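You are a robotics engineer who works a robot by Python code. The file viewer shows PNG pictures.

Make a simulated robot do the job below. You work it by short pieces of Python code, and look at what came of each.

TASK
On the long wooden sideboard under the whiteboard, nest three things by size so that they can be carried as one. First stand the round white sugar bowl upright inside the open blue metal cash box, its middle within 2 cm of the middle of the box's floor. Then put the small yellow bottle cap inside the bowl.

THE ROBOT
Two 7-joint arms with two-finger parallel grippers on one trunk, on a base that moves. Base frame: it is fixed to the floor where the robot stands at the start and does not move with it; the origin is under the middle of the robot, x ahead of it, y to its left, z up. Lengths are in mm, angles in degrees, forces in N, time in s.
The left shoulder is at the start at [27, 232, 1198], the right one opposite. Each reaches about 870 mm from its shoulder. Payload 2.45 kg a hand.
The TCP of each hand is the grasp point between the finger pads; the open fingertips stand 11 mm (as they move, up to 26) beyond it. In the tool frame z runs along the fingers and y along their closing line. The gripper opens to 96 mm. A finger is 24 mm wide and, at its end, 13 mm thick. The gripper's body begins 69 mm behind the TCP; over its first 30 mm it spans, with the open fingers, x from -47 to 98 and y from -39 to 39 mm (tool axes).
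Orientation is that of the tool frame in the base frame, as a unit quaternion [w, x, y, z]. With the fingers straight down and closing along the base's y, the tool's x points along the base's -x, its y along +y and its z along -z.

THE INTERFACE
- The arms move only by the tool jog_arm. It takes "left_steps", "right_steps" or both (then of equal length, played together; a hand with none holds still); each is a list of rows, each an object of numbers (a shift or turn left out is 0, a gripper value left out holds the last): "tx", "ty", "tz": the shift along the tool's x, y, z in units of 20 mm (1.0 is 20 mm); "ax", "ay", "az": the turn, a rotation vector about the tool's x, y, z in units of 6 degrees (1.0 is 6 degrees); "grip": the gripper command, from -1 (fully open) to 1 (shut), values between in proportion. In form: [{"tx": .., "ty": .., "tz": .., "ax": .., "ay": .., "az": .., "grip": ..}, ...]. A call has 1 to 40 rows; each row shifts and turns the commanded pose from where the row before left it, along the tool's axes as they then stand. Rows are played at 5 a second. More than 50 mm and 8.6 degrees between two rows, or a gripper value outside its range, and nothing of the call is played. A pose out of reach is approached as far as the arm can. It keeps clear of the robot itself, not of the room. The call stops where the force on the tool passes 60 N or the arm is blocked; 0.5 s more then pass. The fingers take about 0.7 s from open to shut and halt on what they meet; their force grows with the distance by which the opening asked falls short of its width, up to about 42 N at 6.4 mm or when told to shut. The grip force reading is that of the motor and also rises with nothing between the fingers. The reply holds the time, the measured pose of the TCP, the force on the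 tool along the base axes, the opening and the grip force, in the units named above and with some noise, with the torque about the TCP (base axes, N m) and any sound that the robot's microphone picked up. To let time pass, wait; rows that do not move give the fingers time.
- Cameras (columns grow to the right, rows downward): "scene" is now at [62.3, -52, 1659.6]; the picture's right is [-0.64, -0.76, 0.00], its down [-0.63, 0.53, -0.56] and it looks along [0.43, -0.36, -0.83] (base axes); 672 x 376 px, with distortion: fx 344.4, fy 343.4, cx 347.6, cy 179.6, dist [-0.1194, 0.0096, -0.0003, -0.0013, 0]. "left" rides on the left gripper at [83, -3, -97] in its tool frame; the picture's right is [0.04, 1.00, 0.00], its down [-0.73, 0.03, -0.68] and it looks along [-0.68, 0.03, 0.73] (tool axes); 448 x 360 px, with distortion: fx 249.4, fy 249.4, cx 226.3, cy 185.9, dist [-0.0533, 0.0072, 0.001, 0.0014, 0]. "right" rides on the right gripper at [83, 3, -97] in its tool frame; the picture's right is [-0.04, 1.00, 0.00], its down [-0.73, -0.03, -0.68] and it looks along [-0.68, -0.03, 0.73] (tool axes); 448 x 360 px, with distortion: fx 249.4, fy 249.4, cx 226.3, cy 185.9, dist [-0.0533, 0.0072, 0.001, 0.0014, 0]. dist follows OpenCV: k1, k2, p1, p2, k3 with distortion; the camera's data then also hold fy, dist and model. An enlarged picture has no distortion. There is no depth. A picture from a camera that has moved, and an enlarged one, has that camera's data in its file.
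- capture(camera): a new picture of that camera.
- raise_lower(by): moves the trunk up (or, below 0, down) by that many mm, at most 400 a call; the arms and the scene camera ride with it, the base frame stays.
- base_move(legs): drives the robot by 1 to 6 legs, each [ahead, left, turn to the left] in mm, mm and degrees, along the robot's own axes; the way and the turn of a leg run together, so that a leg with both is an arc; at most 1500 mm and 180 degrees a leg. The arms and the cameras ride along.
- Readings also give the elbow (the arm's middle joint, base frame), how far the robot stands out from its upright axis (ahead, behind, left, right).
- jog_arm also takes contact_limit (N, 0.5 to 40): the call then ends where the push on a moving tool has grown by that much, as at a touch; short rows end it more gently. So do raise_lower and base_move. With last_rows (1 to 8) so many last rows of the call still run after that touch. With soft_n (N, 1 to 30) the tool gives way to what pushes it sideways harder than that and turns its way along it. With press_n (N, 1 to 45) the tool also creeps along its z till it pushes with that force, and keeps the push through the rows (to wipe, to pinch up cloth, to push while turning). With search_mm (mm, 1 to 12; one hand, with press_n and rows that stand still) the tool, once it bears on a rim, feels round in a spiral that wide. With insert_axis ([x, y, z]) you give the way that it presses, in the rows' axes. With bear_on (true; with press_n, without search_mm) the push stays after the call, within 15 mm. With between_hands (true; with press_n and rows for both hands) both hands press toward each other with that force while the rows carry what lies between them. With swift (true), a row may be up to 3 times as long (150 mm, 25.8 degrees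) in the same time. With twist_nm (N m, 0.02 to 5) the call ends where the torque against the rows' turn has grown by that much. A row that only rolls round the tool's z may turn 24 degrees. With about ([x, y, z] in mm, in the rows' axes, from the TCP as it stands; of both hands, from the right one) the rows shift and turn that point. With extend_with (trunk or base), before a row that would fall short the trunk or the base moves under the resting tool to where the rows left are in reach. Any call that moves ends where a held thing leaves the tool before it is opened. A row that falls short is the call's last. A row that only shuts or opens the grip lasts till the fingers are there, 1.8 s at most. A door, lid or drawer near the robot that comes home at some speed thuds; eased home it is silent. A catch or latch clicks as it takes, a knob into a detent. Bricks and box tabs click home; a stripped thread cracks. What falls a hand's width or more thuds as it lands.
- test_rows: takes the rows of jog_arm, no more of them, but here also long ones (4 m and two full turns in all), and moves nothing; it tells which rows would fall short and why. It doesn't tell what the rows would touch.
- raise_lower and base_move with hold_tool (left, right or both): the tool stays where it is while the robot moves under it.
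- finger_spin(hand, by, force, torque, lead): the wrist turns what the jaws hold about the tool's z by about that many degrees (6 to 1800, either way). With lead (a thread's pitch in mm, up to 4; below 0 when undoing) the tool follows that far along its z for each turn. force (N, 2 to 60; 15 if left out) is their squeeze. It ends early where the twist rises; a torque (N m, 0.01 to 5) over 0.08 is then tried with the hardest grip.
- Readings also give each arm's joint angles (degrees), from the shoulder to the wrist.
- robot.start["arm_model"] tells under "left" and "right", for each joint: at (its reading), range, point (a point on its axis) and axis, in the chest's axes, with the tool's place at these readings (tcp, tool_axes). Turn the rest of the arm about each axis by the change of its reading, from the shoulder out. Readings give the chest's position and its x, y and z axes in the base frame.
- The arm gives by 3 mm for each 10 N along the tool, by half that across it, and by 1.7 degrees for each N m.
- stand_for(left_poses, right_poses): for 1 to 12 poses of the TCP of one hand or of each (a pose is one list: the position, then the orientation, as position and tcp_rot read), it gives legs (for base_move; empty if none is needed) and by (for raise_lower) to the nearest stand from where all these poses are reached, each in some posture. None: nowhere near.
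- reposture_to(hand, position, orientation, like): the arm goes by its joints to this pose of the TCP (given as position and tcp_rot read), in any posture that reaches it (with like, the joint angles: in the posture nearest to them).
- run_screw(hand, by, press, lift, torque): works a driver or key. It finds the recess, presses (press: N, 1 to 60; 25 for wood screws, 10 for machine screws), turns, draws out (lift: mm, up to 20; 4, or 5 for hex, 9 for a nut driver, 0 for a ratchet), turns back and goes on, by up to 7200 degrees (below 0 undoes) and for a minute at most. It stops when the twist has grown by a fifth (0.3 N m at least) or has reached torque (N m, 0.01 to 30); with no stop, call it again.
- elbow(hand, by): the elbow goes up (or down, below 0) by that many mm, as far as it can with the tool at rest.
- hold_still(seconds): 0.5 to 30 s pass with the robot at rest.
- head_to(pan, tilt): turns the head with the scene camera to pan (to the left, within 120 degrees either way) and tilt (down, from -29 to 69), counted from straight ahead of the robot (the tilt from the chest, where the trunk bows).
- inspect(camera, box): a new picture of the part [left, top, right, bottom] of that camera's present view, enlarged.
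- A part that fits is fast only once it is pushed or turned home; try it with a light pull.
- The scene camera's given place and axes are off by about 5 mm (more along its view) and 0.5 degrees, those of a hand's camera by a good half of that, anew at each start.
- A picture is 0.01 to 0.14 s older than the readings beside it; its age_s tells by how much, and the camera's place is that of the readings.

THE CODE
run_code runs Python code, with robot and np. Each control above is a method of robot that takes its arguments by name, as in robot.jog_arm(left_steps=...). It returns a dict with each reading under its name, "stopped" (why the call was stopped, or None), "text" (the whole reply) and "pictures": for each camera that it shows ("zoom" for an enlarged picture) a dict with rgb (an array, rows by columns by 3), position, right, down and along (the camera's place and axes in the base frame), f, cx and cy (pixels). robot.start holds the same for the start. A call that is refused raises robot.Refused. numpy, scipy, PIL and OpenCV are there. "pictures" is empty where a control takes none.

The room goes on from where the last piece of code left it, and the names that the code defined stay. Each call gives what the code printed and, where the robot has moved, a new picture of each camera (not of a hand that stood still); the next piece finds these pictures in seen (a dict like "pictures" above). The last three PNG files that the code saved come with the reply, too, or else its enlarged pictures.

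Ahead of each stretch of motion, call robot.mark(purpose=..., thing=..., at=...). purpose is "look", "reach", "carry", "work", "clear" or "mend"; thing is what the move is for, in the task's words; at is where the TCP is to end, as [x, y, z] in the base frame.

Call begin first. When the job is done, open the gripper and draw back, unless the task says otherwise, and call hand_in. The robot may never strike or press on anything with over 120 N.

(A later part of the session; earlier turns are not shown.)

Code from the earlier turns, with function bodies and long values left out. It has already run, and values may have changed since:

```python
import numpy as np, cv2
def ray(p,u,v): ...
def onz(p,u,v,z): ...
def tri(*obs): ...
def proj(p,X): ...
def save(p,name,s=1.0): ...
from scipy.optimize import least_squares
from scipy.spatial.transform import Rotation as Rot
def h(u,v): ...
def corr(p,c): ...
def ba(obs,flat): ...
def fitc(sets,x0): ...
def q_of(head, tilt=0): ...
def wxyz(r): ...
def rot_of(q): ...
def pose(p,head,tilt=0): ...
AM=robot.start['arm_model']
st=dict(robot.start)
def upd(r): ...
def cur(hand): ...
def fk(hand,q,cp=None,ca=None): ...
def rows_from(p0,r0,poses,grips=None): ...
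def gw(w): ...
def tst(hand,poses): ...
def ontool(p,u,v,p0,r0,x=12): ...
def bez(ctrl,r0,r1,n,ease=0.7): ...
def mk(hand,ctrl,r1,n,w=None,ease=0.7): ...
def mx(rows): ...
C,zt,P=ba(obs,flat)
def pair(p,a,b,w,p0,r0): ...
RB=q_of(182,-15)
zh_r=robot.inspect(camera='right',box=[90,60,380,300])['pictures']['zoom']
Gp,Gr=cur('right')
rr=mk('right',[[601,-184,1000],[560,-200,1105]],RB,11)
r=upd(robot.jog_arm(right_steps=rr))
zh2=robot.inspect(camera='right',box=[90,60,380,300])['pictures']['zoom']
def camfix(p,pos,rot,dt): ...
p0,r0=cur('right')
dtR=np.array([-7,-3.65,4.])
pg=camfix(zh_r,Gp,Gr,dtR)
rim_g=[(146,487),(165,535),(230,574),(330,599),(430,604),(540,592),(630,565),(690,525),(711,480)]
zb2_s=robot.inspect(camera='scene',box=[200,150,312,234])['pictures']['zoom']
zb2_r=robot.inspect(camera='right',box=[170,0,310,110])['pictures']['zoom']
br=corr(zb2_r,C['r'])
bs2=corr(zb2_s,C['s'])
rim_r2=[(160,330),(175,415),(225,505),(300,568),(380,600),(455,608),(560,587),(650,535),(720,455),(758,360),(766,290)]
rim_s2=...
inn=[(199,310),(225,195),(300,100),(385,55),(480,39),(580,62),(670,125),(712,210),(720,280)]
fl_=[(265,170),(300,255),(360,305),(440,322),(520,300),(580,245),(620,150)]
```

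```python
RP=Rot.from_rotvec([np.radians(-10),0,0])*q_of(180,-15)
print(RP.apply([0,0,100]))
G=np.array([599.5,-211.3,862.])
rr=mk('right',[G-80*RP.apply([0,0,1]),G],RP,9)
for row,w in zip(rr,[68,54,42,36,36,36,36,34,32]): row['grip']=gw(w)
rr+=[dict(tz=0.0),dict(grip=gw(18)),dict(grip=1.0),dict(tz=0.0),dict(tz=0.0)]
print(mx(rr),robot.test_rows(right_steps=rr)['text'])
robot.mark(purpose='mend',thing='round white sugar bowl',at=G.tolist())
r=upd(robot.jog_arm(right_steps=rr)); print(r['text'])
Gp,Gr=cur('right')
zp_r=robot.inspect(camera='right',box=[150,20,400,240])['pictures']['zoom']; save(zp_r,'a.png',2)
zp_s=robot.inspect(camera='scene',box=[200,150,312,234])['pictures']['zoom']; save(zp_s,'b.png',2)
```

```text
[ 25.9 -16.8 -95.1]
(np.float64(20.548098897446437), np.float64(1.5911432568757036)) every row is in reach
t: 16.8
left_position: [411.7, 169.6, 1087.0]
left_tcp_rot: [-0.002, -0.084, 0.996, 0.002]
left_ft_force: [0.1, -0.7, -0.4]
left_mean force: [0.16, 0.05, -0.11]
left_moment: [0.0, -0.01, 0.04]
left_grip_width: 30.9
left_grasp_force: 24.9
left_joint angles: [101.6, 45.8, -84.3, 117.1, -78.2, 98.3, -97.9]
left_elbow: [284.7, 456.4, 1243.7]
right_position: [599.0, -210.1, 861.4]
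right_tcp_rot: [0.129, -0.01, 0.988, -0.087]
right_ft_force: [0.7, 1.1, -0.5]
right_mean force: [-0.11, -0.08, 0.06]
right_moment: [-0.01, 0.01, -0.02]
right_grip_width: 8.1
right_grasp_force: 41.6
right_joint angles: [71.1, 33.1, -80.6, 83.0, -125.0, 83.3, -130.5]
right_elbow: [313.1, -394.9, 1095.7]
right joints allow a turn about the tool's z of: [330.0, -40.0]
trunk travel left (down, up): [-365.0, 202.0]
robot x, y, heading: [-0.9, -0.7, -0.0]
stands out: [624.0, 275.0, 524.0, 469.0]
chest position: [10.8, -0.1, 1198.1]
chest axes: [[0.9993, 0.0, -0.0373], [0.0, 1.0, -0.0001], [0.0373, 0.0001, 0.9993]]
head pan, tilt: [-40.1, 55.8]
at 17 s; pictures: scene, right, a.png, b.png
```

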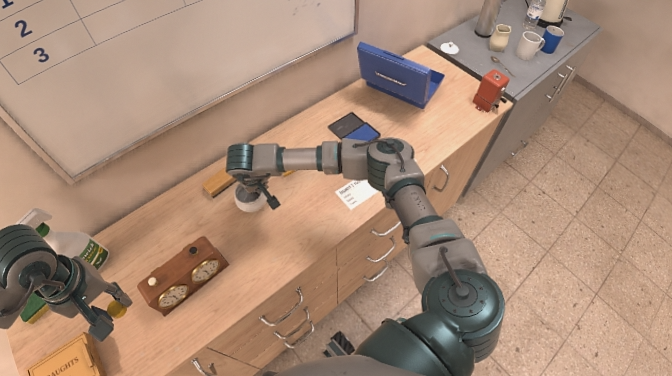

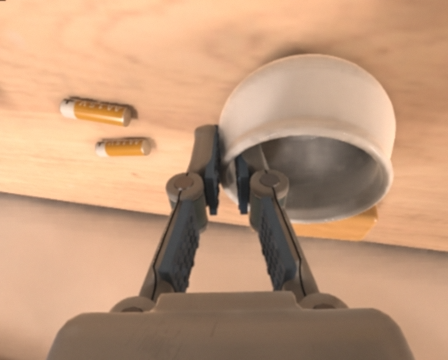

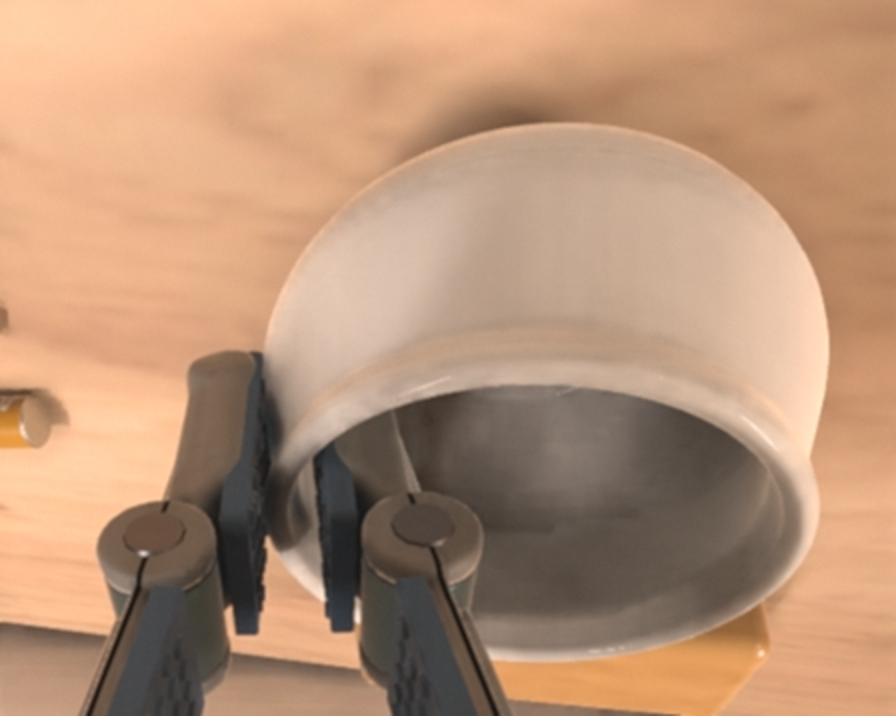

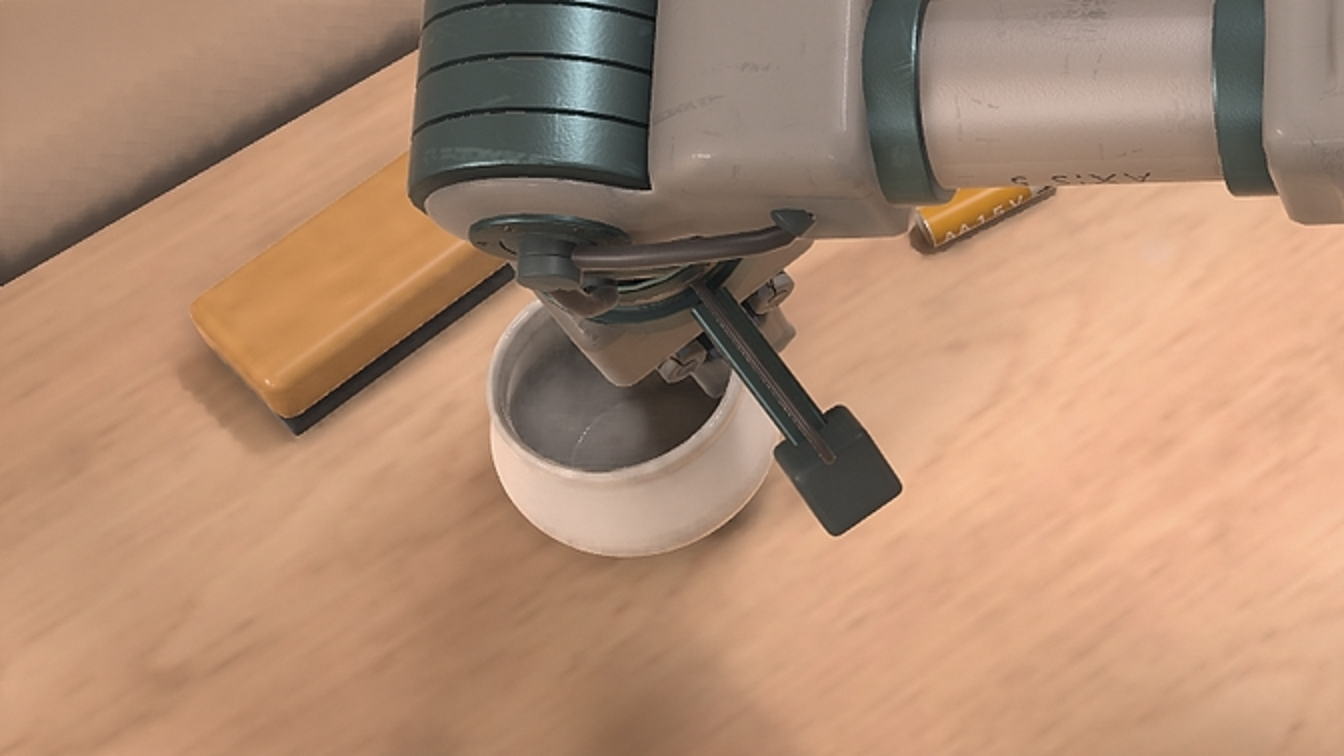

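```python
robot.mark(purpose='carry',thing='round white sugar bowl',at=[677,-913,863])
rr=mk('right',[Gp+[0,0,25]],RP,4)+[dict(tz=0.0)]*3
r=upd(robot.jog_arm(right_steps=rr))
def show(r,hand): print('\n'.join(l for l in r['text'].split('\n') if l.startswith((hand,'t:','stop','sound','robot','chest pos','stands')) or 'sound' in l or 'hear' in l), r['stopped'])
print(r['text'])
zp2=robot.inspect(camera='right',box=[150,20,400,240])['pictures']['zoom']; save(zp2,'a.png',2)
```

```text
t: 18.2
left_position: [410.8, 169.7, 1085.1]
left_tcp_rot: [-0.002, -0.084, 0.996, 0.002]
left_ft_force: [-0.1, -0.1, -0.3]
left_mean force: [-0.1, 0.27, -0.39]
left_moment: [0.01, 0.01, 0.04]
left_grip_width: 30.9
left_grasp_force: 24.5
left_joint angles: [101.6, 45.8, -84.3, 117.1, -78.2, 98.3, -97.9]
left_elbow: [284.7, 456.4, 1243.7]
right_position: [598.9, -211.1, 885.5]
right_tcp_rot: [0.131, -0.012, 0.988, -0.086]
right_ft_force: [0.3, 0.2, -2.6]
right_mean force: [-0.14, 0.1, -1.94]
right_moment: [-0.05, 0.01, -0.01]
right_grip_width: 8.1
right_grasp_force: 42.2
right_joint angles: [73.1, 33.8, -79.8, 84.8, -123.5, 85.8, -130.5]
right_elbow: [313.7, -396.7, 1105.5]
right joints allow a turn about the tool's z of: [330.0, -40.0]
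trunk travel left (down, up): [-365.0, 202.0]
robot x, y, heading: [-0.9, -0.7, -0.0]
stands out: [624.0, 275.0, 524.0, 473.0]
chest position: [11.0, -0.2, 1198.1]
chest axes: [[0.9993, 0.0, -0.0375], [0.0, 1.0, 0.0], [0.0375, 0.0, 0.9993]]
head pan, tilt: [-40.1, 55.8]
at 18 s; pictures: scene, right, a.png
```

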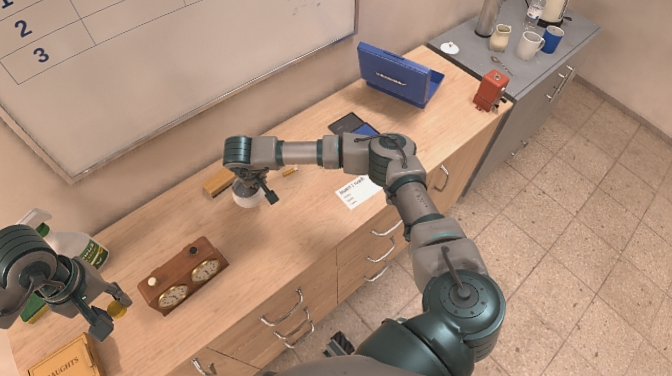

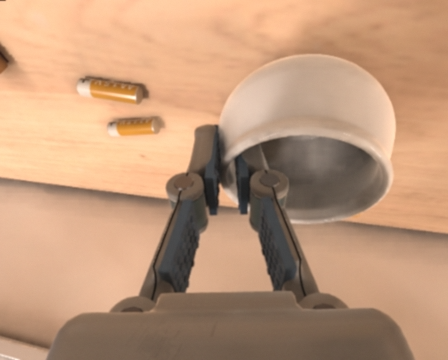

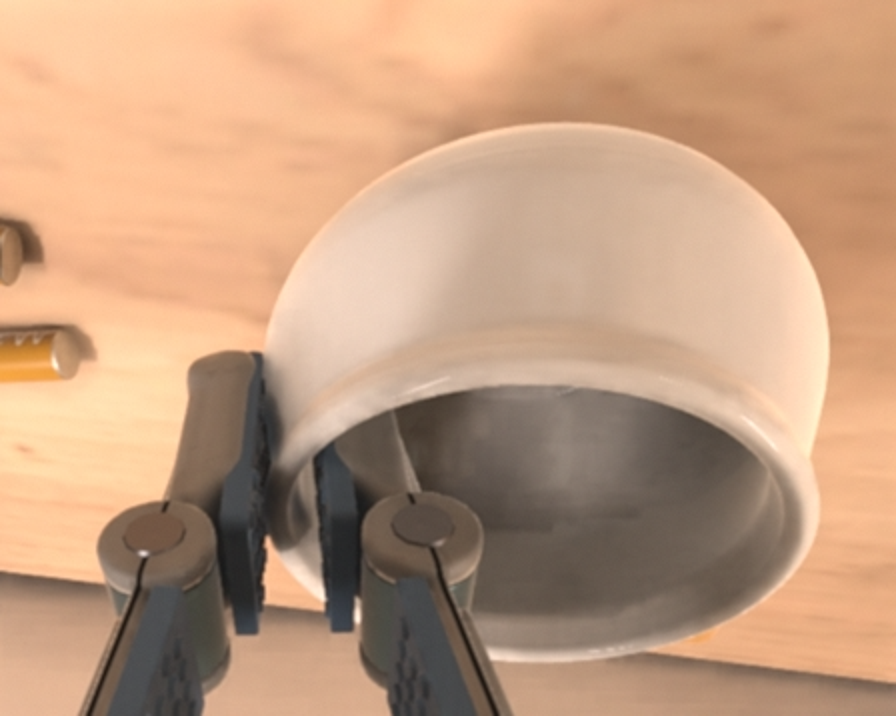

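```python
rr=mk('right',[[599,-211,1020],[560,-240,1125]],RP,11)
print(mx(rr),robot.test_rows(right_steps=rr)['text'])
r=upd(robot.jog_arm(right_steps=rr)); show(r,'right')
if r['stopped'] is None and r['right_grasp_force']>35 and 6.5<r['right_grip_width']<10 and r['right_position'][2]>1115:
    r=upd(robot.base_move(legs=[[0,-780,0]])); print(r['text'])
```

```text
(np.float64(31.250736405093043), np.float64(0.017374856218414822)) every row is in reach
t: 20.9
right_position: [561.4, -239.8, 1129.9]
right_tcp_rot: [0.131, -0.012, 0.988, -0.085]
right_ft_force: [0.4, 0.3, -0.3]
right_moment: [-0.05, 0.07, -0.02]
right_grip_width: 8.1
right_grasp_force: 42.0
right_joint angles: [98.8, 41.4, -79.1, 94.8, -102.0, 103.4, -131.1]
right_elbow: [301.0, -438.1, 1242.8]
right joints allow a turn about the tool's z of: [300.0, -40.0]
robot x, y, heading: [-0.9, -0.7, -0.0]
stands out: [586.0, 275.0, 524.0, 511.0]
chest position: [11.5, 0.5, 1203.7] None
t: 25.6
left_position: [412.1, -612.4, 1084.5]
left_tcp_rot: [-0.002, -0.087, 0.996, 0.004]
left_ft_force: [-0.9, -0.3, 0.4]
left_moment: [-0.01, 0.03, -0.03]
left_grip_width: 30.9
left_grasp_force: 24.8
left_joint angles: [100.7, 45.8, -84.5, 117.3, -79.0, 98.0, -97.9]
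left_elbow: [282.6, -324.3, 1248.5]
right_position: [566.2, -1019.7, 1127.0]
right_tcp_rot: [0.129, -0.013, 0.988, -0.085]
right_ft_force: [-0.1, -1.1, -1.9]
right_moment: [-0.09, -0.01, -0.03]
right_grip_width: 8.1
right_grasp_force: 41.2
right_joint angles: [98.5, 41.4, -79.0, 94.6, -102.0, 103.3, -131.2]
right_elbow: [307.4, -1216.8, 1241.0]
trunk travel left (down, up): [-371.0, 196.0]
robot x, y, heading: [1.8, -781.6, 0.6]
stands out: [587.0, 278.0, 524.0, 511.0]
chest position: [14.1, -783.0, 1203.5]
chest axes: [[0.9994, 0.0065, -0.0345], [-0.0065, 1.0, 0.0005], [0.0345, -0.0003, 0.9994]]
head pan, tilt: [-40.1, 55.8]
at 26 s; pictures: scene, right, left
```

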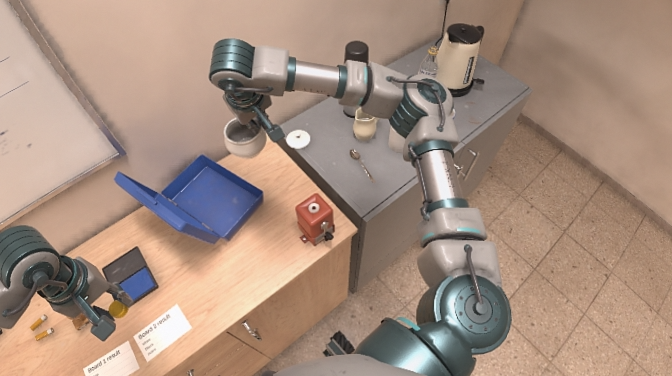

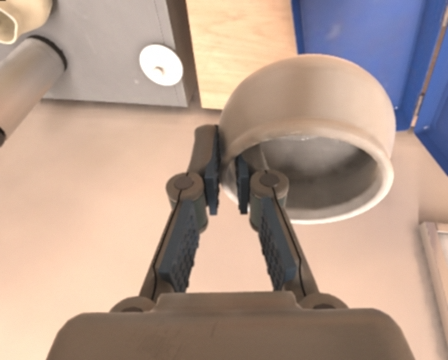

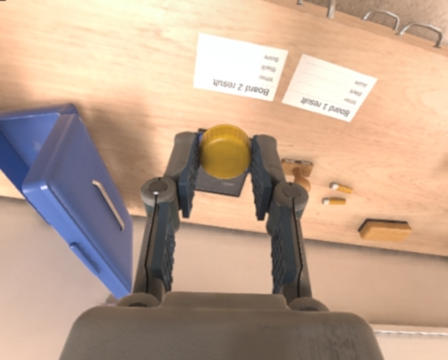

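```python
zx3=robot.inspect(camera='scene',box=[105,145,285,252])['pictures']['zoom']; save(zx3,'a.png',2)
zx3r=robot.inspect(camera='right',box=[270,0,448,150])['pictures']['zoom']; save(zx3r,'b.png',2)
zc3=robot.inspect(camera='scene',box=[70,270,230,376])['pictures']['zoom']; save(zc3,'c.png',2)
```

```text
at 26 s; pictures: a.png, b.png, c.png
```

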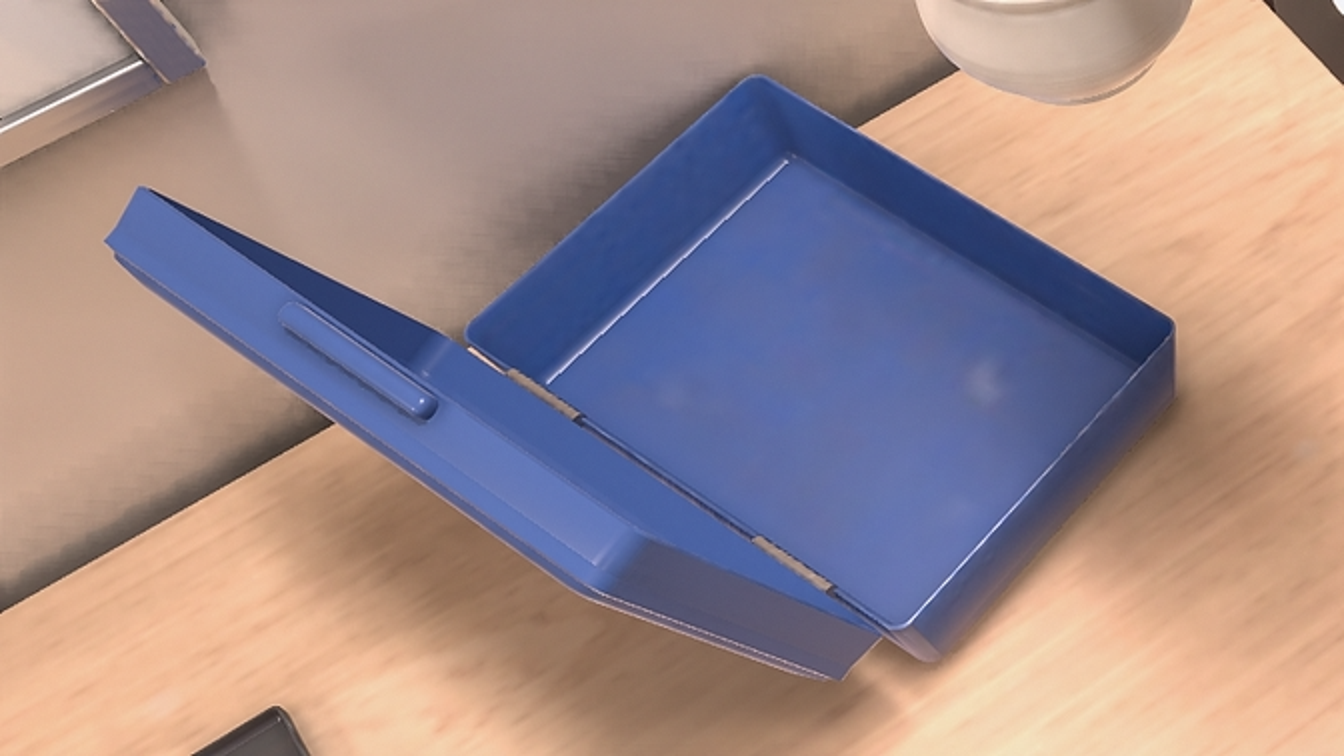

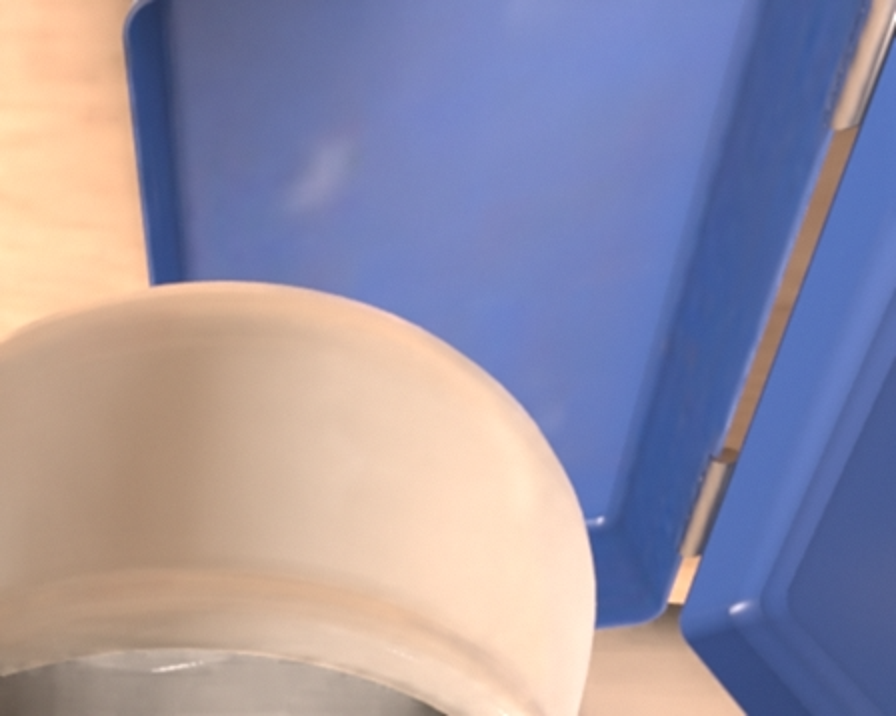

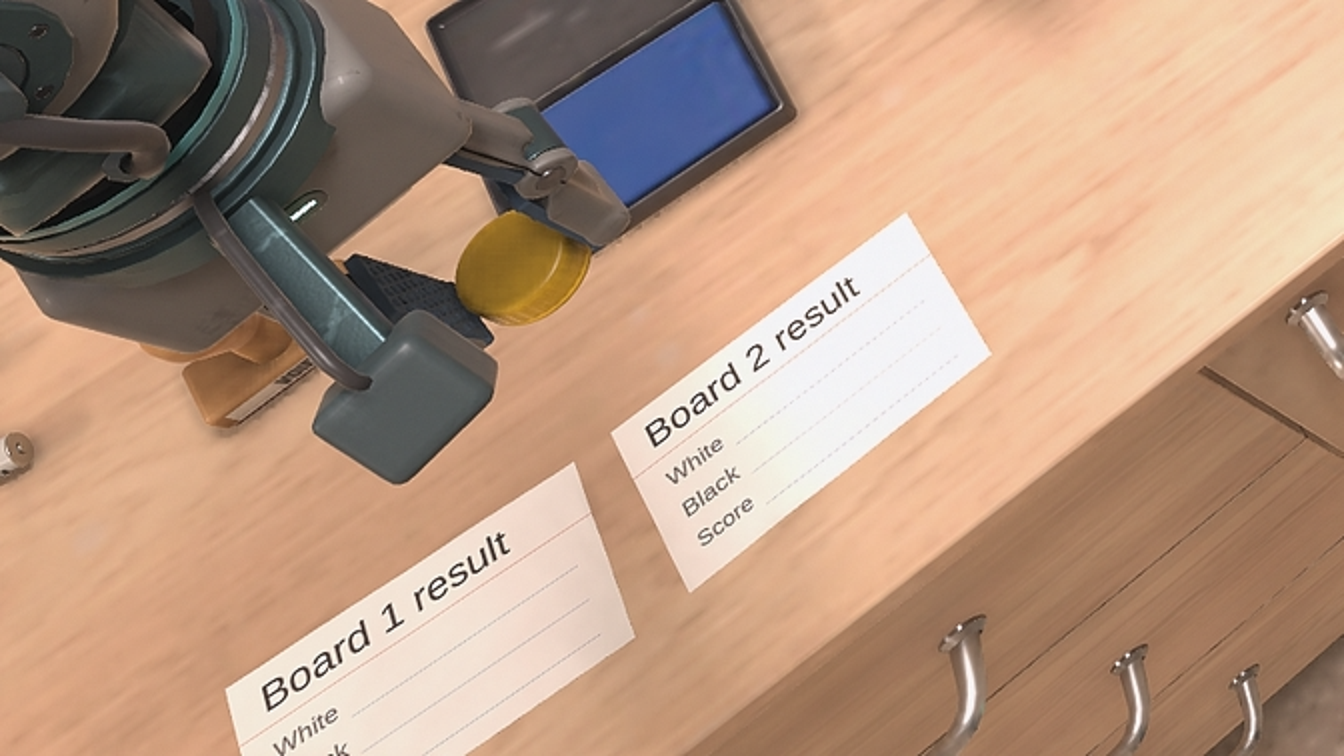

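```python
x3=corr(zx3,C['s']); x3r=corr(zx3r,C['r']); c3=corr(zc3,C['s'])
for n,uv in dict(c2A=(611,433),c2B=(906,213),c2C=(992,354),c2D=(691,593),c1A=(225,690),c1B=(574,462),c1C=(635,637)).items(): print(n,onz(c3,*h(*uv),zt)-P[n])
print('front near',tri((x3,*h(1175,323)),(x3r,*h(127,18))),'hinge far',tri((x3,*h(465,333)),(x3r,*h(658,615))),'hinge end',tri((x3,*h(757,541)),(x3r,*h(845,128))),'spot',tri((x3,*h(985,383)),(x3r,*h(322,175))))
cor=[(755,68),(1180,320),(901,634),(460,335)]
for z in (852,856,860):
    Q=np.array([onz(x3,*h(*c),z) for c in cor]); print(z,Q[:,:2].ravel(),Q.mean(0),np.linalg.norm(Q-np.roll(Q,1,0),axis=1))
print('base corner',onz(x3,*h(932,663),zt), onz(x3,*h(1176,400),zt))
# bowl in hand
pp=corr(zp_r,C['r'])
rim_p=[(272,535),(295,578),(490,659),(560,662),(650,650),(730,622),(790,578),(815,535),(818,495)]
for z in (860,863,866):
    f=least_squares(lambda x:[np.linalg.norm(onz(pp,*h(u,v),z)[:2]-x[:2])-x[2] for u,v in rim_p],[601,-184,39]); print(z,f.x,np.abs(f.fun).max(),f.x[:2]-Gp[:2])
print(tst('right',[([660,-920,990],RP),([678,-913,940],RP),([678,-913,860],RP)]))
```

```text
c2A [0.1 1.2 0. ]
c2B [-0.   1.1 -0. ]
c2C [-0.   0.8  0. ]
c2D [-0.2  0.6 -0. ]
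c1A [ 0.3  1.5 -0. ]
c1B [0.  1.1 0. ]
c1C [0.2 1.  0. ]
front near (array([ 588.1, -987.7,  857.1]), [0.9, 0.9]) hinge far (array([ 770.7, -759.8,  856.2]), [0.4, 0.4]) hinge end (array([ 607. , -807.7,  857.5]), [1.2, 1.2]) spot (array([ 645.8, -917.3,  808.7]), [0.5, 0.5])
852 [ 827.4 -916.9  590.7 -991.7  537.7 -832.   775.3 -757.4] [ 682.8 -874.5  852. ] [167.8 248.3 168.2 249.1]
856 [ 823.7 -916.5  588.1 -990.9  535.4 -832.   771.8 -757.8] [ 679.7 -874.3  856. ] [167.  247.1 167.4 247.8]
860 [ 819.9 -916.1  585.5 -990.2  533.  -832.   768.3 -758.1] [ 676.7 -874.1  860. ] [166.2 245.9 166.6 246.6]
base corner [ 548.3 -835.3  800.7] [ 590.  -978.   800.7]
860 [ 610.3 -172.7   41.7] 0.36493589682895333 [11.3 37.4]
863 [ 605.6 -173.6   40. ] 0.3496824124528146 [ 6.6 36.5]
866 [ 601.  -174.5   38.2] 0.33442894985731897 [ 2.  35.6]
every row is in reach
at 26 s; pictures: scene
```

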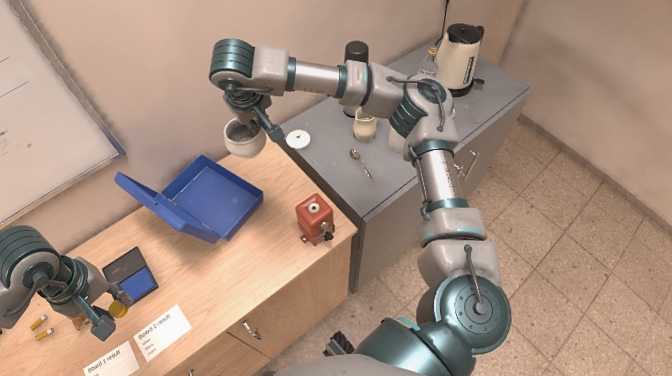

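```python
T=np.array([675,-910.5,876.])
robot.mark(purpose='carry',thing='round white sugar bowl',at=[675,-910.5,863])
rr=mk('right',[[655,-930,1090],[675,-910.5,1010],T],RP,14)
print(mx(rr),robot.test_rows(right_steps=rr)['text'])
r=upd(robot.jog_arm(right_steps=rr)); show(r,'right')
if r['stopped'] is None and np.linalg.norm(cur('right')[0]-T)<6:
    rr=mk('right',[[675,-910.5,858]],RP,9,ease=0)
    r=upd(robot.jog_arm(right_steps=rr,contact_limit=2.0)); show(r,'right')
z=robot.inspect(camera='scene',box=[105,145,285,252])['pictures']['zoom']; save(z,'a.png',2)
```

```text
(np.float64(32.100285659858415), np.float64(0.027370017174908313)) every row is in reach
t: 29.4
right_position: [673.3, -908.6, 876.1]
right_tcp_rot: [0.13, -0.014, 0.988, -0.085]
right_ft_force: [0.6, 0.6, -1.5]
right_moment: [-0.07, 0.01, -0.01]
right_grip_width: 8.1
right_grasp_force: 41.9
right_joint angles: [79.5, 13.6, -90.2, 54.9, -115.9, 76.3, -135.7]
right_elbow: [367.3, -1065.9, 1133.9]
right joints allow a turn about the tool's z of: [320.0, -30.0]
robot x, y, heading: [1.8, -781.3, 0.6]
stands out: [695.0, 278.0, 526.0, 352.0]
chest position: [13.8, -780.8, 1201.6] None
t: 31.3
right_position: [675.5, -911.7, 866.0]
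right_tcp_rot: [0.129, -0.01, 0.988, -0.087]
right_ft_force: [0.0, 0.6, -1.0]
right_moment: [-0.03, 0.0, 0.01]
right_grip_width: 8.1
right_grasp_force: 41.7
right_joint angles: [78.8, 12.8, -90.5, 52.9, -116.1, 75.4, -136.0]
right_elbow: [363.6, -1060.3, 1127.7]
right joints allow a turn about the tool's z of: [320.0, -30.0]
robot x, y, heading: [1.8, -781.3, 0.6]
stands out: [697.0, 278.0, 526.0, 347.0]
chest position: [13.5, -780.7, 1201.6]
stopped in row 7 (right hand): the force on the tool changed by as much as was asked; the commanded pose now lies on the row's line, as far along as the tool got stopped in row 7 (right hand): the force on the tool changed by as much as was asked; the commanded pose now lies on the row's line, as far along as the tool got
at 31 s; pictures: scene, right, a.png
```

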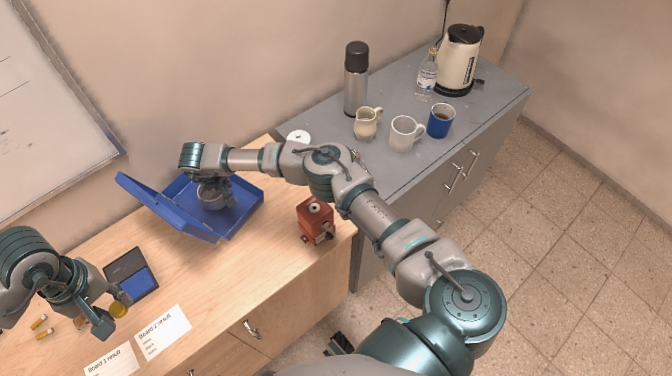

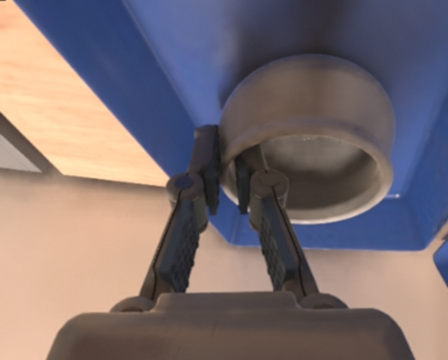

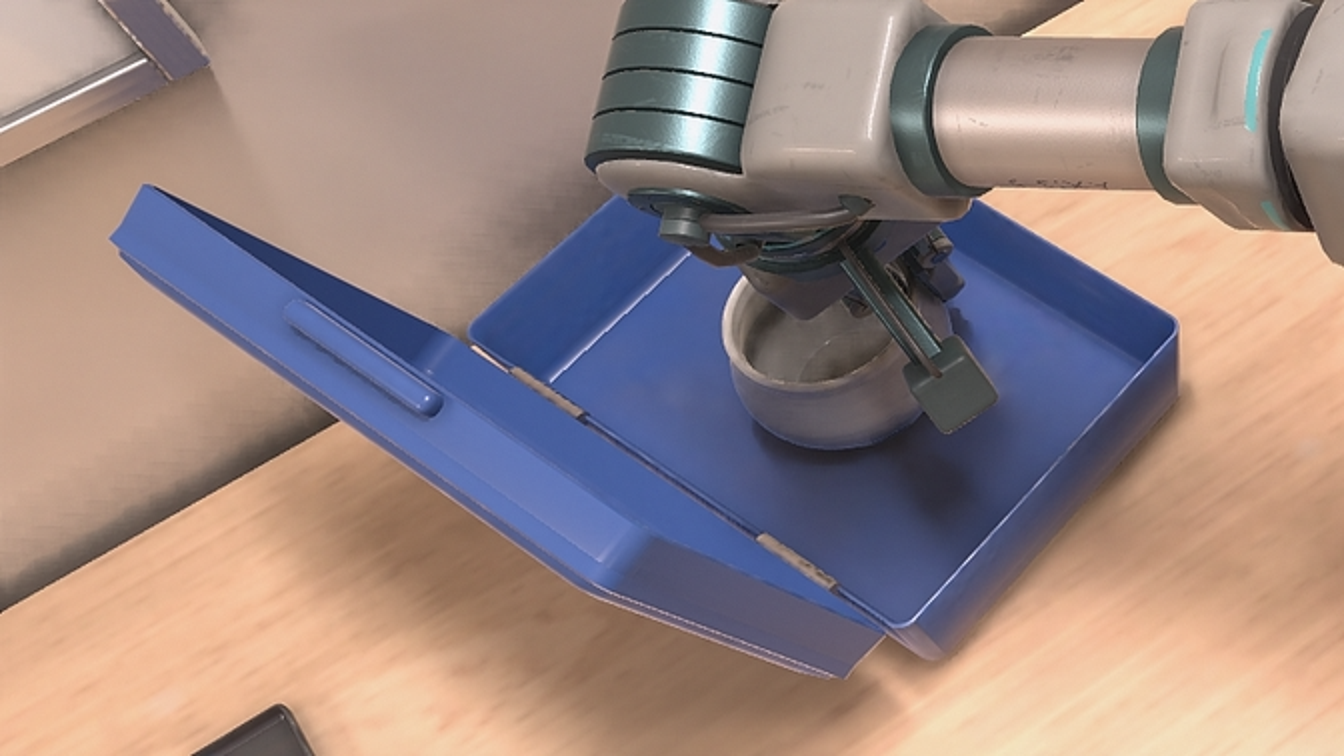

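```python
p0,r0=cur('right')
E=[390,-1090,1135]
robot.mark(purpose='clear',thing='round white sugar bowl',at=E)
zt_=RP.apply([0,0,1])
ps=[(p0-d*zt_,RP) for d in (6,18,36)]+bez([p0-36*zt_,p0-190*zt_,E],RP,q_of(180,-8),15,ease=0.45)
rr=[dict(grip=gw(23)),dict(tz=0.0)]+rows_from(p0,r0,ps)
print(mx(rr),robot.test_rows(right_steps=rr)['text'])
r=upd(robot.jog_arm(right_steps=rr)); show(r,'right')
zx4=robot.inspect(camera='scene',box=[150,145,280,252])['pictures']['zoom']; save(zx4,'a.png',2)
```

```text
(np.float64(36.06938683857147), np.float64(1.021316442702135)) every row is in reach
t: 36.6
right_position: [389.1, -1087.9, 1132.9]
right_tcp_rot: [0.071, 0.001, 0.997, -0.003]
right_ft_force: [0.3, 0.1, -0.7]
right_moment: [0.02, 0.01, 0.0]
right_grip_width: 23.0
right_grasp_force: 0.0
right_joint angles: [96.8, 69.4, -69.4, 125.0, -80.9, 105.3, -123.0]
right_elbow: [177.3, -1324.0, 1226.8]
right joints allow a turn about the tool's z of: [290.0, -50.0]
robot x, y, heading: [1.8, -781.3, 0.6]
stands out: [461.0, 278.0, 523.0, 618.0]
chest position: [14.2, -782.6, 1203.3] None
at 37 s; pictures: scene, right, a.png
```

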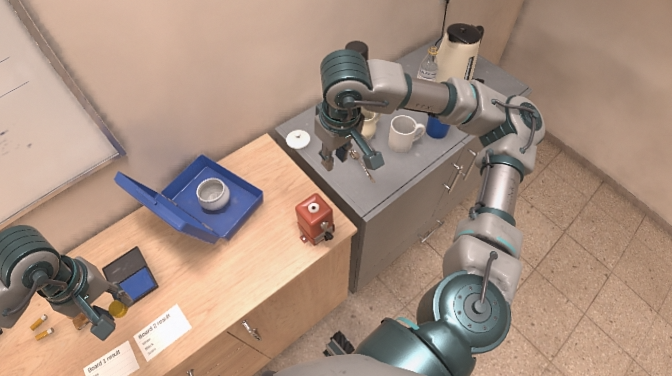

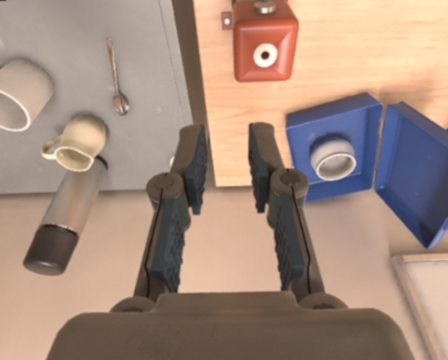

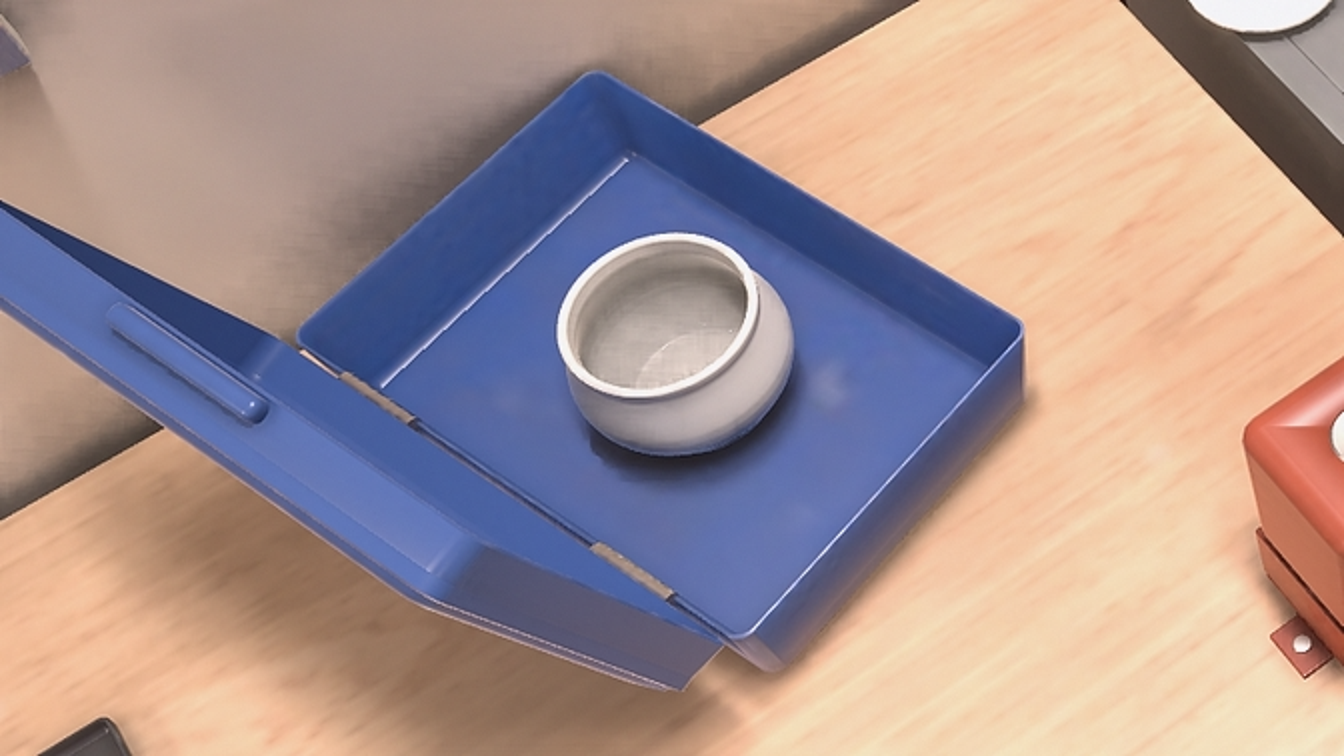

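```python
x4=corr(zx4,C['s'])
Q=np.array([onz(x4,*h(*c),856.5) for c in [(592,65),(1030,322),(743,643),(291,337)]]); print(Q,Q.mean(0))
rim4=[(557,335),(570,292),(610,252),(675,233),(725,244),(752,272),(759,305),(746,350),(702,388),(645,402),(592,390),(565,362)]
for z in (865,868):
    f=least_squares(lambda x:[np.linalg.norm(onz(x4,*h(u,v),z)[:2]-x[:2])-x[2] for u,v in rim4],[680,-874,39]); print(z,f.x)
def segd(a,b,c,d):
    t=np.linspace(0,1,60)[:,None]; A=a+(b-a)*t; B=c+(d-c)*t
    return np.linalg.norm(A[:,None]-B[None],axis=2).min()
lidA=np.array([525,-792,1016.]); lidB=np.array([760,-718,1016.])
def ik(hand,p,r,q0):
    lo,hi=np.array(AM[hand]['range']).T
    def res(q):
        t,T,pts=fk(hand,q); return np.r_[t-p,300*Rot.from_matrix(T@r.as_matrix().T).as_rotvec(),0.01*(q-q0)]
    return least_squares(res,np.clip(q0,lo+1,hi-1),bounds=(lo,hi)).x
for dy in (380,440,500):
  for hd,tl in ((200,-10),(200,-14)):
    RL=q_of(hd,tl); sh=np.array([0,dy,0.]); tp=np.array([682,-873,856.])+sh
    q=np.array(st['left_joint angles'])
    for p,r_ in bez([cur('left')[0],tp-150*RL.apply([0,0,1]),tp],cur('left')[1],RL,8): q=ik('left',p,r_,q)
    t,T_,pts=fk('left',q)
    print(dy,hd,tl,tst('left',[(tp-100*RL.apply([0,0,1]),RL),(tp,RL)])[:150],'|',q,'elbow',pts[3]-sh,'wrist',pts[5]-sh,'lid dist',round(segd(pts[3]-sh,pts[5]-sh,lidA,lidB)))
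```

```text
[[ 823.2 -915.3  856.5]
 [ 587.4 -990.9  856.5]
 [ 535.2 -831.8  856.5]
 [ 771.8 -757.4  856.5]] [ 679.4 -873.9  856.5]
865 [ 679.6 -876.    40.2]
868 [ 677.3 -875.8   40.1]
380 200 -10 every row is in reach | [  79.7   23.7  -92.9   42.3  -98.6   69.  -139.2] elbow [ 346.9 -814.8 1133.6] wrist [ 648.3 -885.3 1059.5] lid dist 98
380 200 -14 every row is in reach | [  79.7   26.7  -94.    49.5 -102.7   66.  -133.5] elbow [ 340.6 -797.8 1134.5] wrist [ 635.  -890.1 1056.5] lid dist 94
440 200 -10 every row is in reach | [  79.2   26.9  -91.7   37.8  -96.7   68.2 -147.4] elbow [ 339.9 -857.  1133. ] wrist [ 648.3 -885.3 1059.5] lid dist 109
440 200 -14 every row is in reach | [  79.2   30.5  -92.7   46.  -100.6   64.8 -141.4] elbow [ 331.  -836.8 1134.1] wrist [ 635.  -890.1 1056.5] lid dist 104
500 200 -10 every row is in reach | [  78.6   26.7  -89.7   26.6  -93.9   67.6 -159.3] elbow [ 339.8 -918.  1130.8] wrist [ 648.2 -885.3 1059.5] lid dist 126
500 200 -14 every row is in reach | [  78.5   32.2  -91.    38.4  -97.6   63.8 -151.6] elbow [ 325.9 -887.8 1132.3] wrist [ 635.  -890.1 1056.5] lid dist 117
at 37 s; pictures: scene
```

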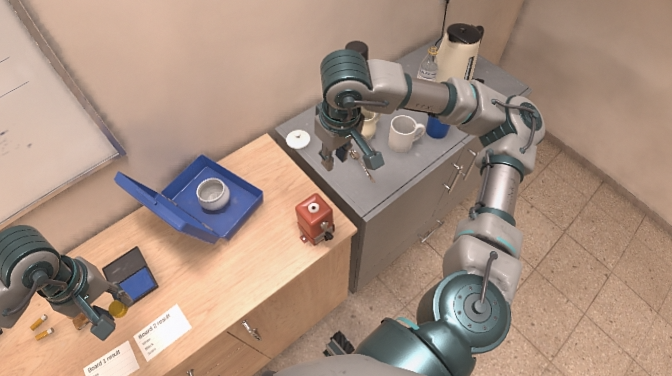

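```python
robot.mark(purpose='carry',thing='small yellow bottle cap',at=[680,-875,856])
r=upd(robot.base_move(legs=[[0,-460,0]])); show(r,'left')
if r['stopped'] is None:
    r=upd(robot.head_to(pan=18,tilt=52))
    zx5=robot.inspect(camera='scene',box=[190,110,370,250])['pictures']['zoom']; save(zx5,'a.png',2)
```

```text
t: 40.0
left_position: [414.8, -1074.6, 1085.7]
left_tcp_rot: [-0.002, -0.085, 0.996, 0.003]
left_ft_force: [0.4, -0.8, 0.2]
left_moment: [0.04, 0.02, -0.02]
left_grip_width: 30.9
left_grasp_force: 25.2
left_joint angles: [100.6, 45.7, -84.5, 117.0, -79.1, 98.0, -98.0]
left_elbow: [285.8, -785.4, 1246.1]
robot x, y, heading: [8.1, -1241.7, -0.1]
stands out: [460.0, 278.0, 522.0, 619.0]
chest position: [14.2, -1244.1, 1203.4] None
at 42 s; pictures: scene, right, left, a.png
```

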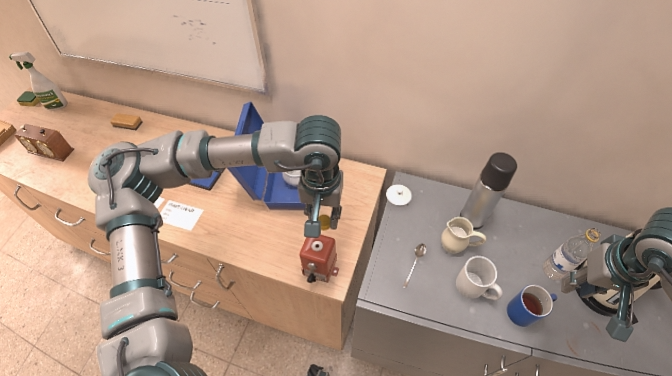

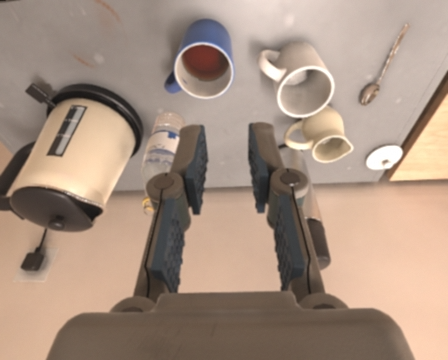

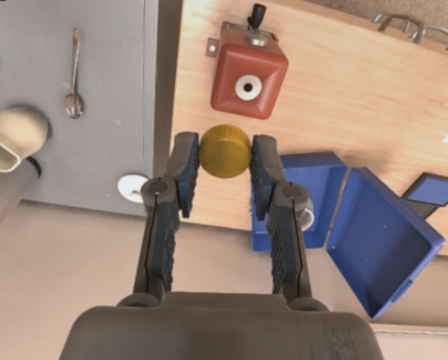

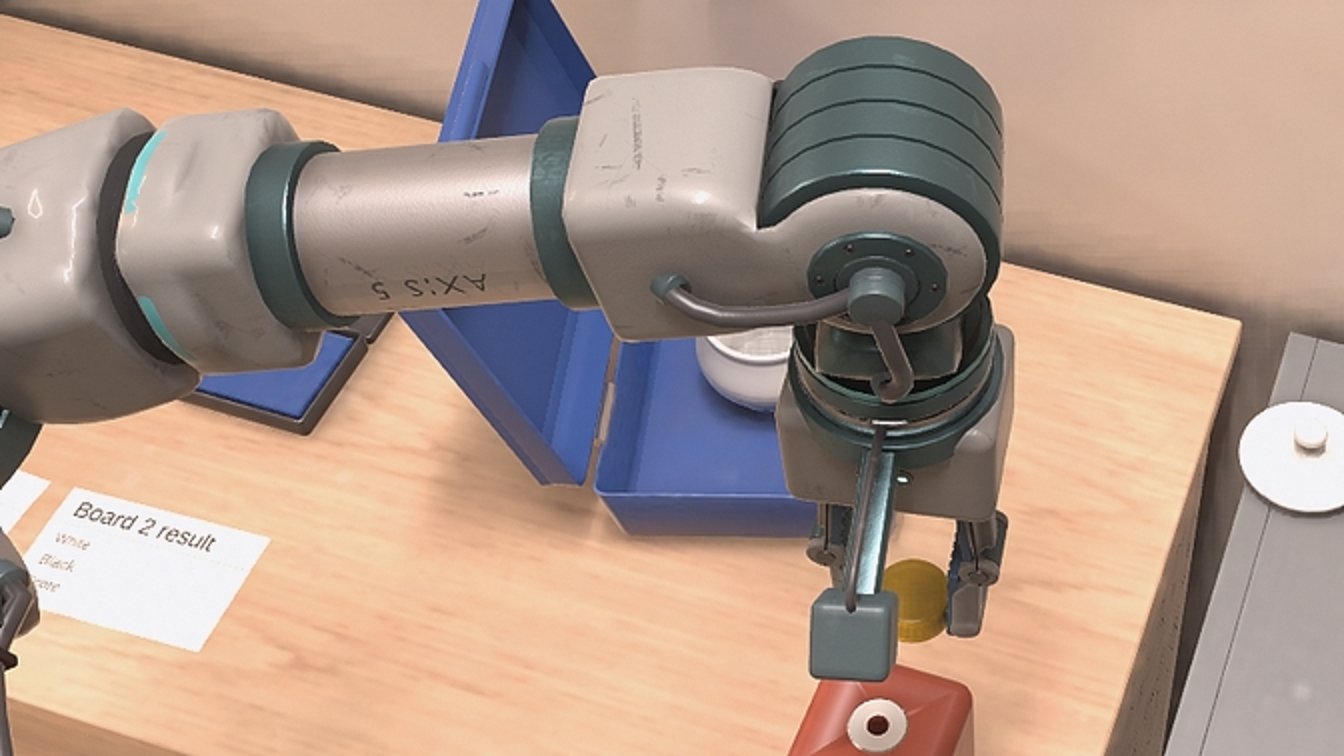

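```python
RL=q_of(205,-10); zl=RL.apply([0,0,1]); M=np.array([678.5,-876,868.])
H=M-55*zl
lr=mk('left',[[560,-970,1085],M-200*zl,H],RL,15)
print(H,mx(lr),robot.test_rows(left_steps=lr)['text'])
r=upd(robot.jog_arm(left_steps=lr)); show(r,'left')
t,T_,pts=fk('left',st['left_joint angles']); print('lid dist',segd(pts[3],pts[5],lidA,lidB))
q=ik('left',M+12*zl,RL,np.array(st['left_joint angles'])); t,T_,pts=fk('left',q); print('at depth',q,pts[3],segd(pts[3],pts[5],lidA,lidB))
zm=robot.inspect(camera='left',box=[130,60,320,212])['pictures']['zoom']; save(zm,'a.png',2)
```

```text
[ 669.8 -880.   922.2] (np.float64(37.07303282133546), np.float64(1.6963619380251111)) every row is in reach
t: 45.0
left_position: [670.5, -878.4, 921.8]
left_tcp_rot: [0.086, -0.214, 0.973, 0.021]
left_ft_force: [0.4, -0.9, -0.1]
left_moment: [-0.02, 0.0, 0.03]
left_grip_width: 30.9
left_grasp_force: 24.7
left_joint angles: [85.8, 35.8, -91.7, 52.8, -97.9, 75.3, -137.0]
left_elbow: [325.1, -831.9, 1170.0]
left joints allow a turn about the tool's z of: [30.0, -310.0]
robot x, y, heading: [6.2, -1240.8, 0.1]
stands out: [704.0, 277.0, 471.0, 617.0]
chest position: [16.4, -1241.2, 1200.7] None
lid dist 147.98222436711714
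at depth [  79.5   28.8  -91.5   38.9  -97.3   68.8 -143. ] [ 338.9 -865.7 1132.1] 114.00386435841939
at 45 s; pictures: scene, left, a.png
```

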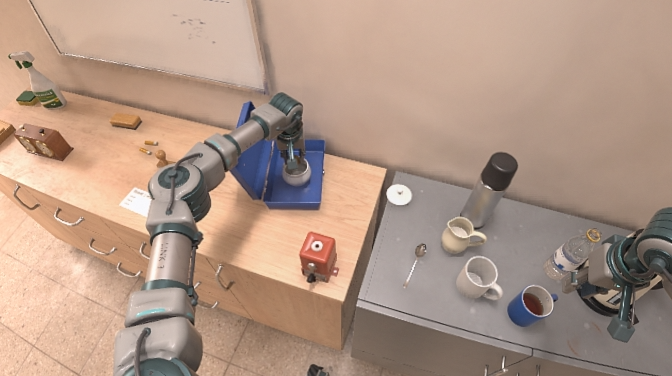

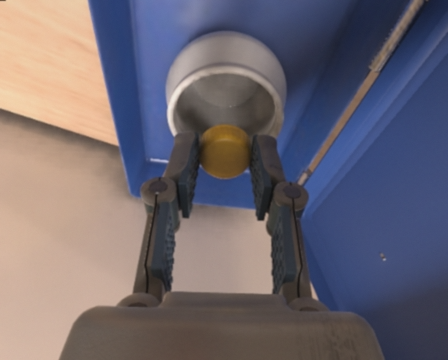

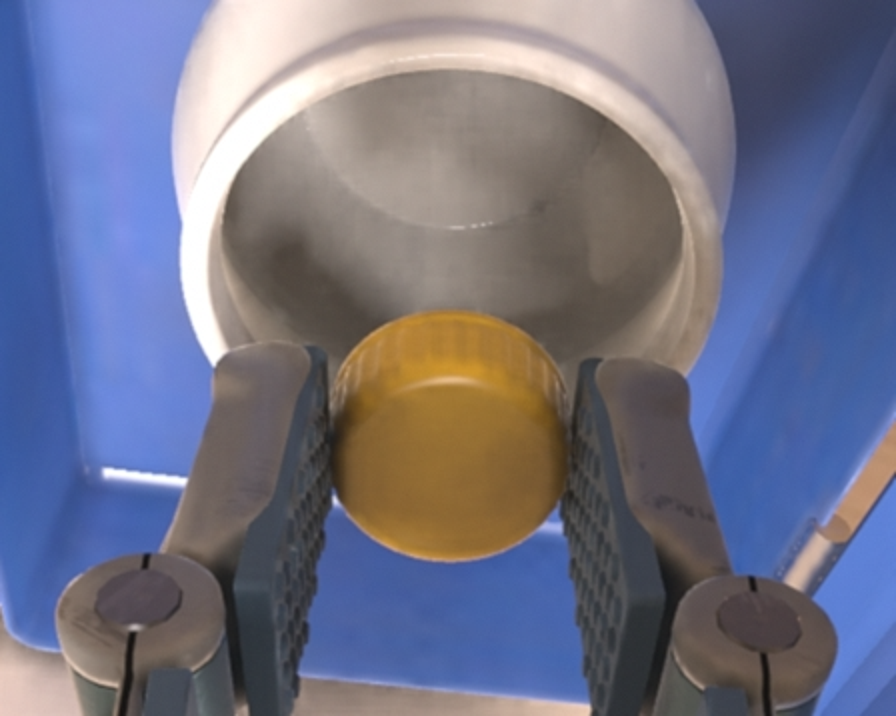

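```python
p0,r0=cur('left'); m=corr(zm,C['l'])
print('cam in tool',r0.inv().apply(zm['position']-p0))
print('fingers',pair(m,h(328,348),h(579,359),30.9,p0,r0),'knuckles',pair(m,h(139,600),h(759,621),30.9+23,p0,r0))
inn=[(222,235),(238,170),(300,108),(380,77),(455,69),(535,82),(610,118),(668,178),(684,240)]
out=[(180,265),(190,320),(212,364),(688,376),(712,325),(723,268)]
for z in (860,863,866,869):
    f=least_squares(lambda x:[np.linalg.norm(onz(m,*h(u,v),z-4)[:2]-x[:2])-x[2] for u,v in inn],[680,-874,35])
    g=least_squares(lambda x:[np.linalg.norm(onz(m,*h(u,v),z)[:2]-x[:2])-x[2] for u,v in out],[680,-874,39])
    print(z,f.x,g.x,r0.inv().apply(np.r_[g.x[:2],z]-p0))
```

```text
cam in tool [ 80.8  -3.8 -97.4]
fingers [ 8.5 -0.1 25.1] knuckles [ 14.   -0.2 -26.5]
860 [ 686.7 -870.7   36.9] [ 686.  -871.    41.7] [-6.  -0.1 63.9]
863 [ 684.6 -871.7   36.1] [ 683.9 -872.1   40.8] [-4.2 -0.1 60.5]
866 [ 682.4 -872.8   35.4] [ 681.7 -873.1   39.9] [-2.4 -0.2 57.1]
869 [ 680.3 -873.8   34.7] [ 679.6 -874.2   39.1] [-0.5 -0.2 53.7]
at 45 s; pictures: none, as the robot has not moved
```

```python
lr=[dict(tz=d/20) for d in [5]*12+[4,2]]
print(robot.test_rows(left_steps=lr)['text'])
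r=upd(robot.jog_arm(left_steps=lr,contact_limit=3.0)); show(r,'left')
z=robot.inspect(camera='left',box=[110,60,340,260])['pictures']['zoom']; save(z,'a.png',2)
z=robot.inspect(camera='scene',box=[240,125,350,215])['pictures']['zoom']; save(z,'b.png',2)
```

```text
every row is in reach
t: 48.4
left_position: [682.0, -875.5, 858.2]
left_tcp_rot: [0.086, -0.214, 0.973, 0.021]
left_ft_force: [0.1, 0.1, 1.4]
left_moment: [-0.01, 0.01, -0.02]
left_grip_width: 30.9
left_grasp_force: 24.9
left_joint angles: [79.9, 29.8, -91.5, 40.2, -97.5, 69.0, -142.9]
left_elbow: [338.3, -865.0, 1134.8]
left joints allow a turn about the tool's z of: [20.0, -310.0]
robot x, y, heading: [6.2, -1240.8, 0.1]
stands out: [715.0, 277.0, 437.0, 618.0]
chest position: [16.2, -1241.5, 1200.7] None
at 48 s; pictures: scene, left, a.png, b.png
```

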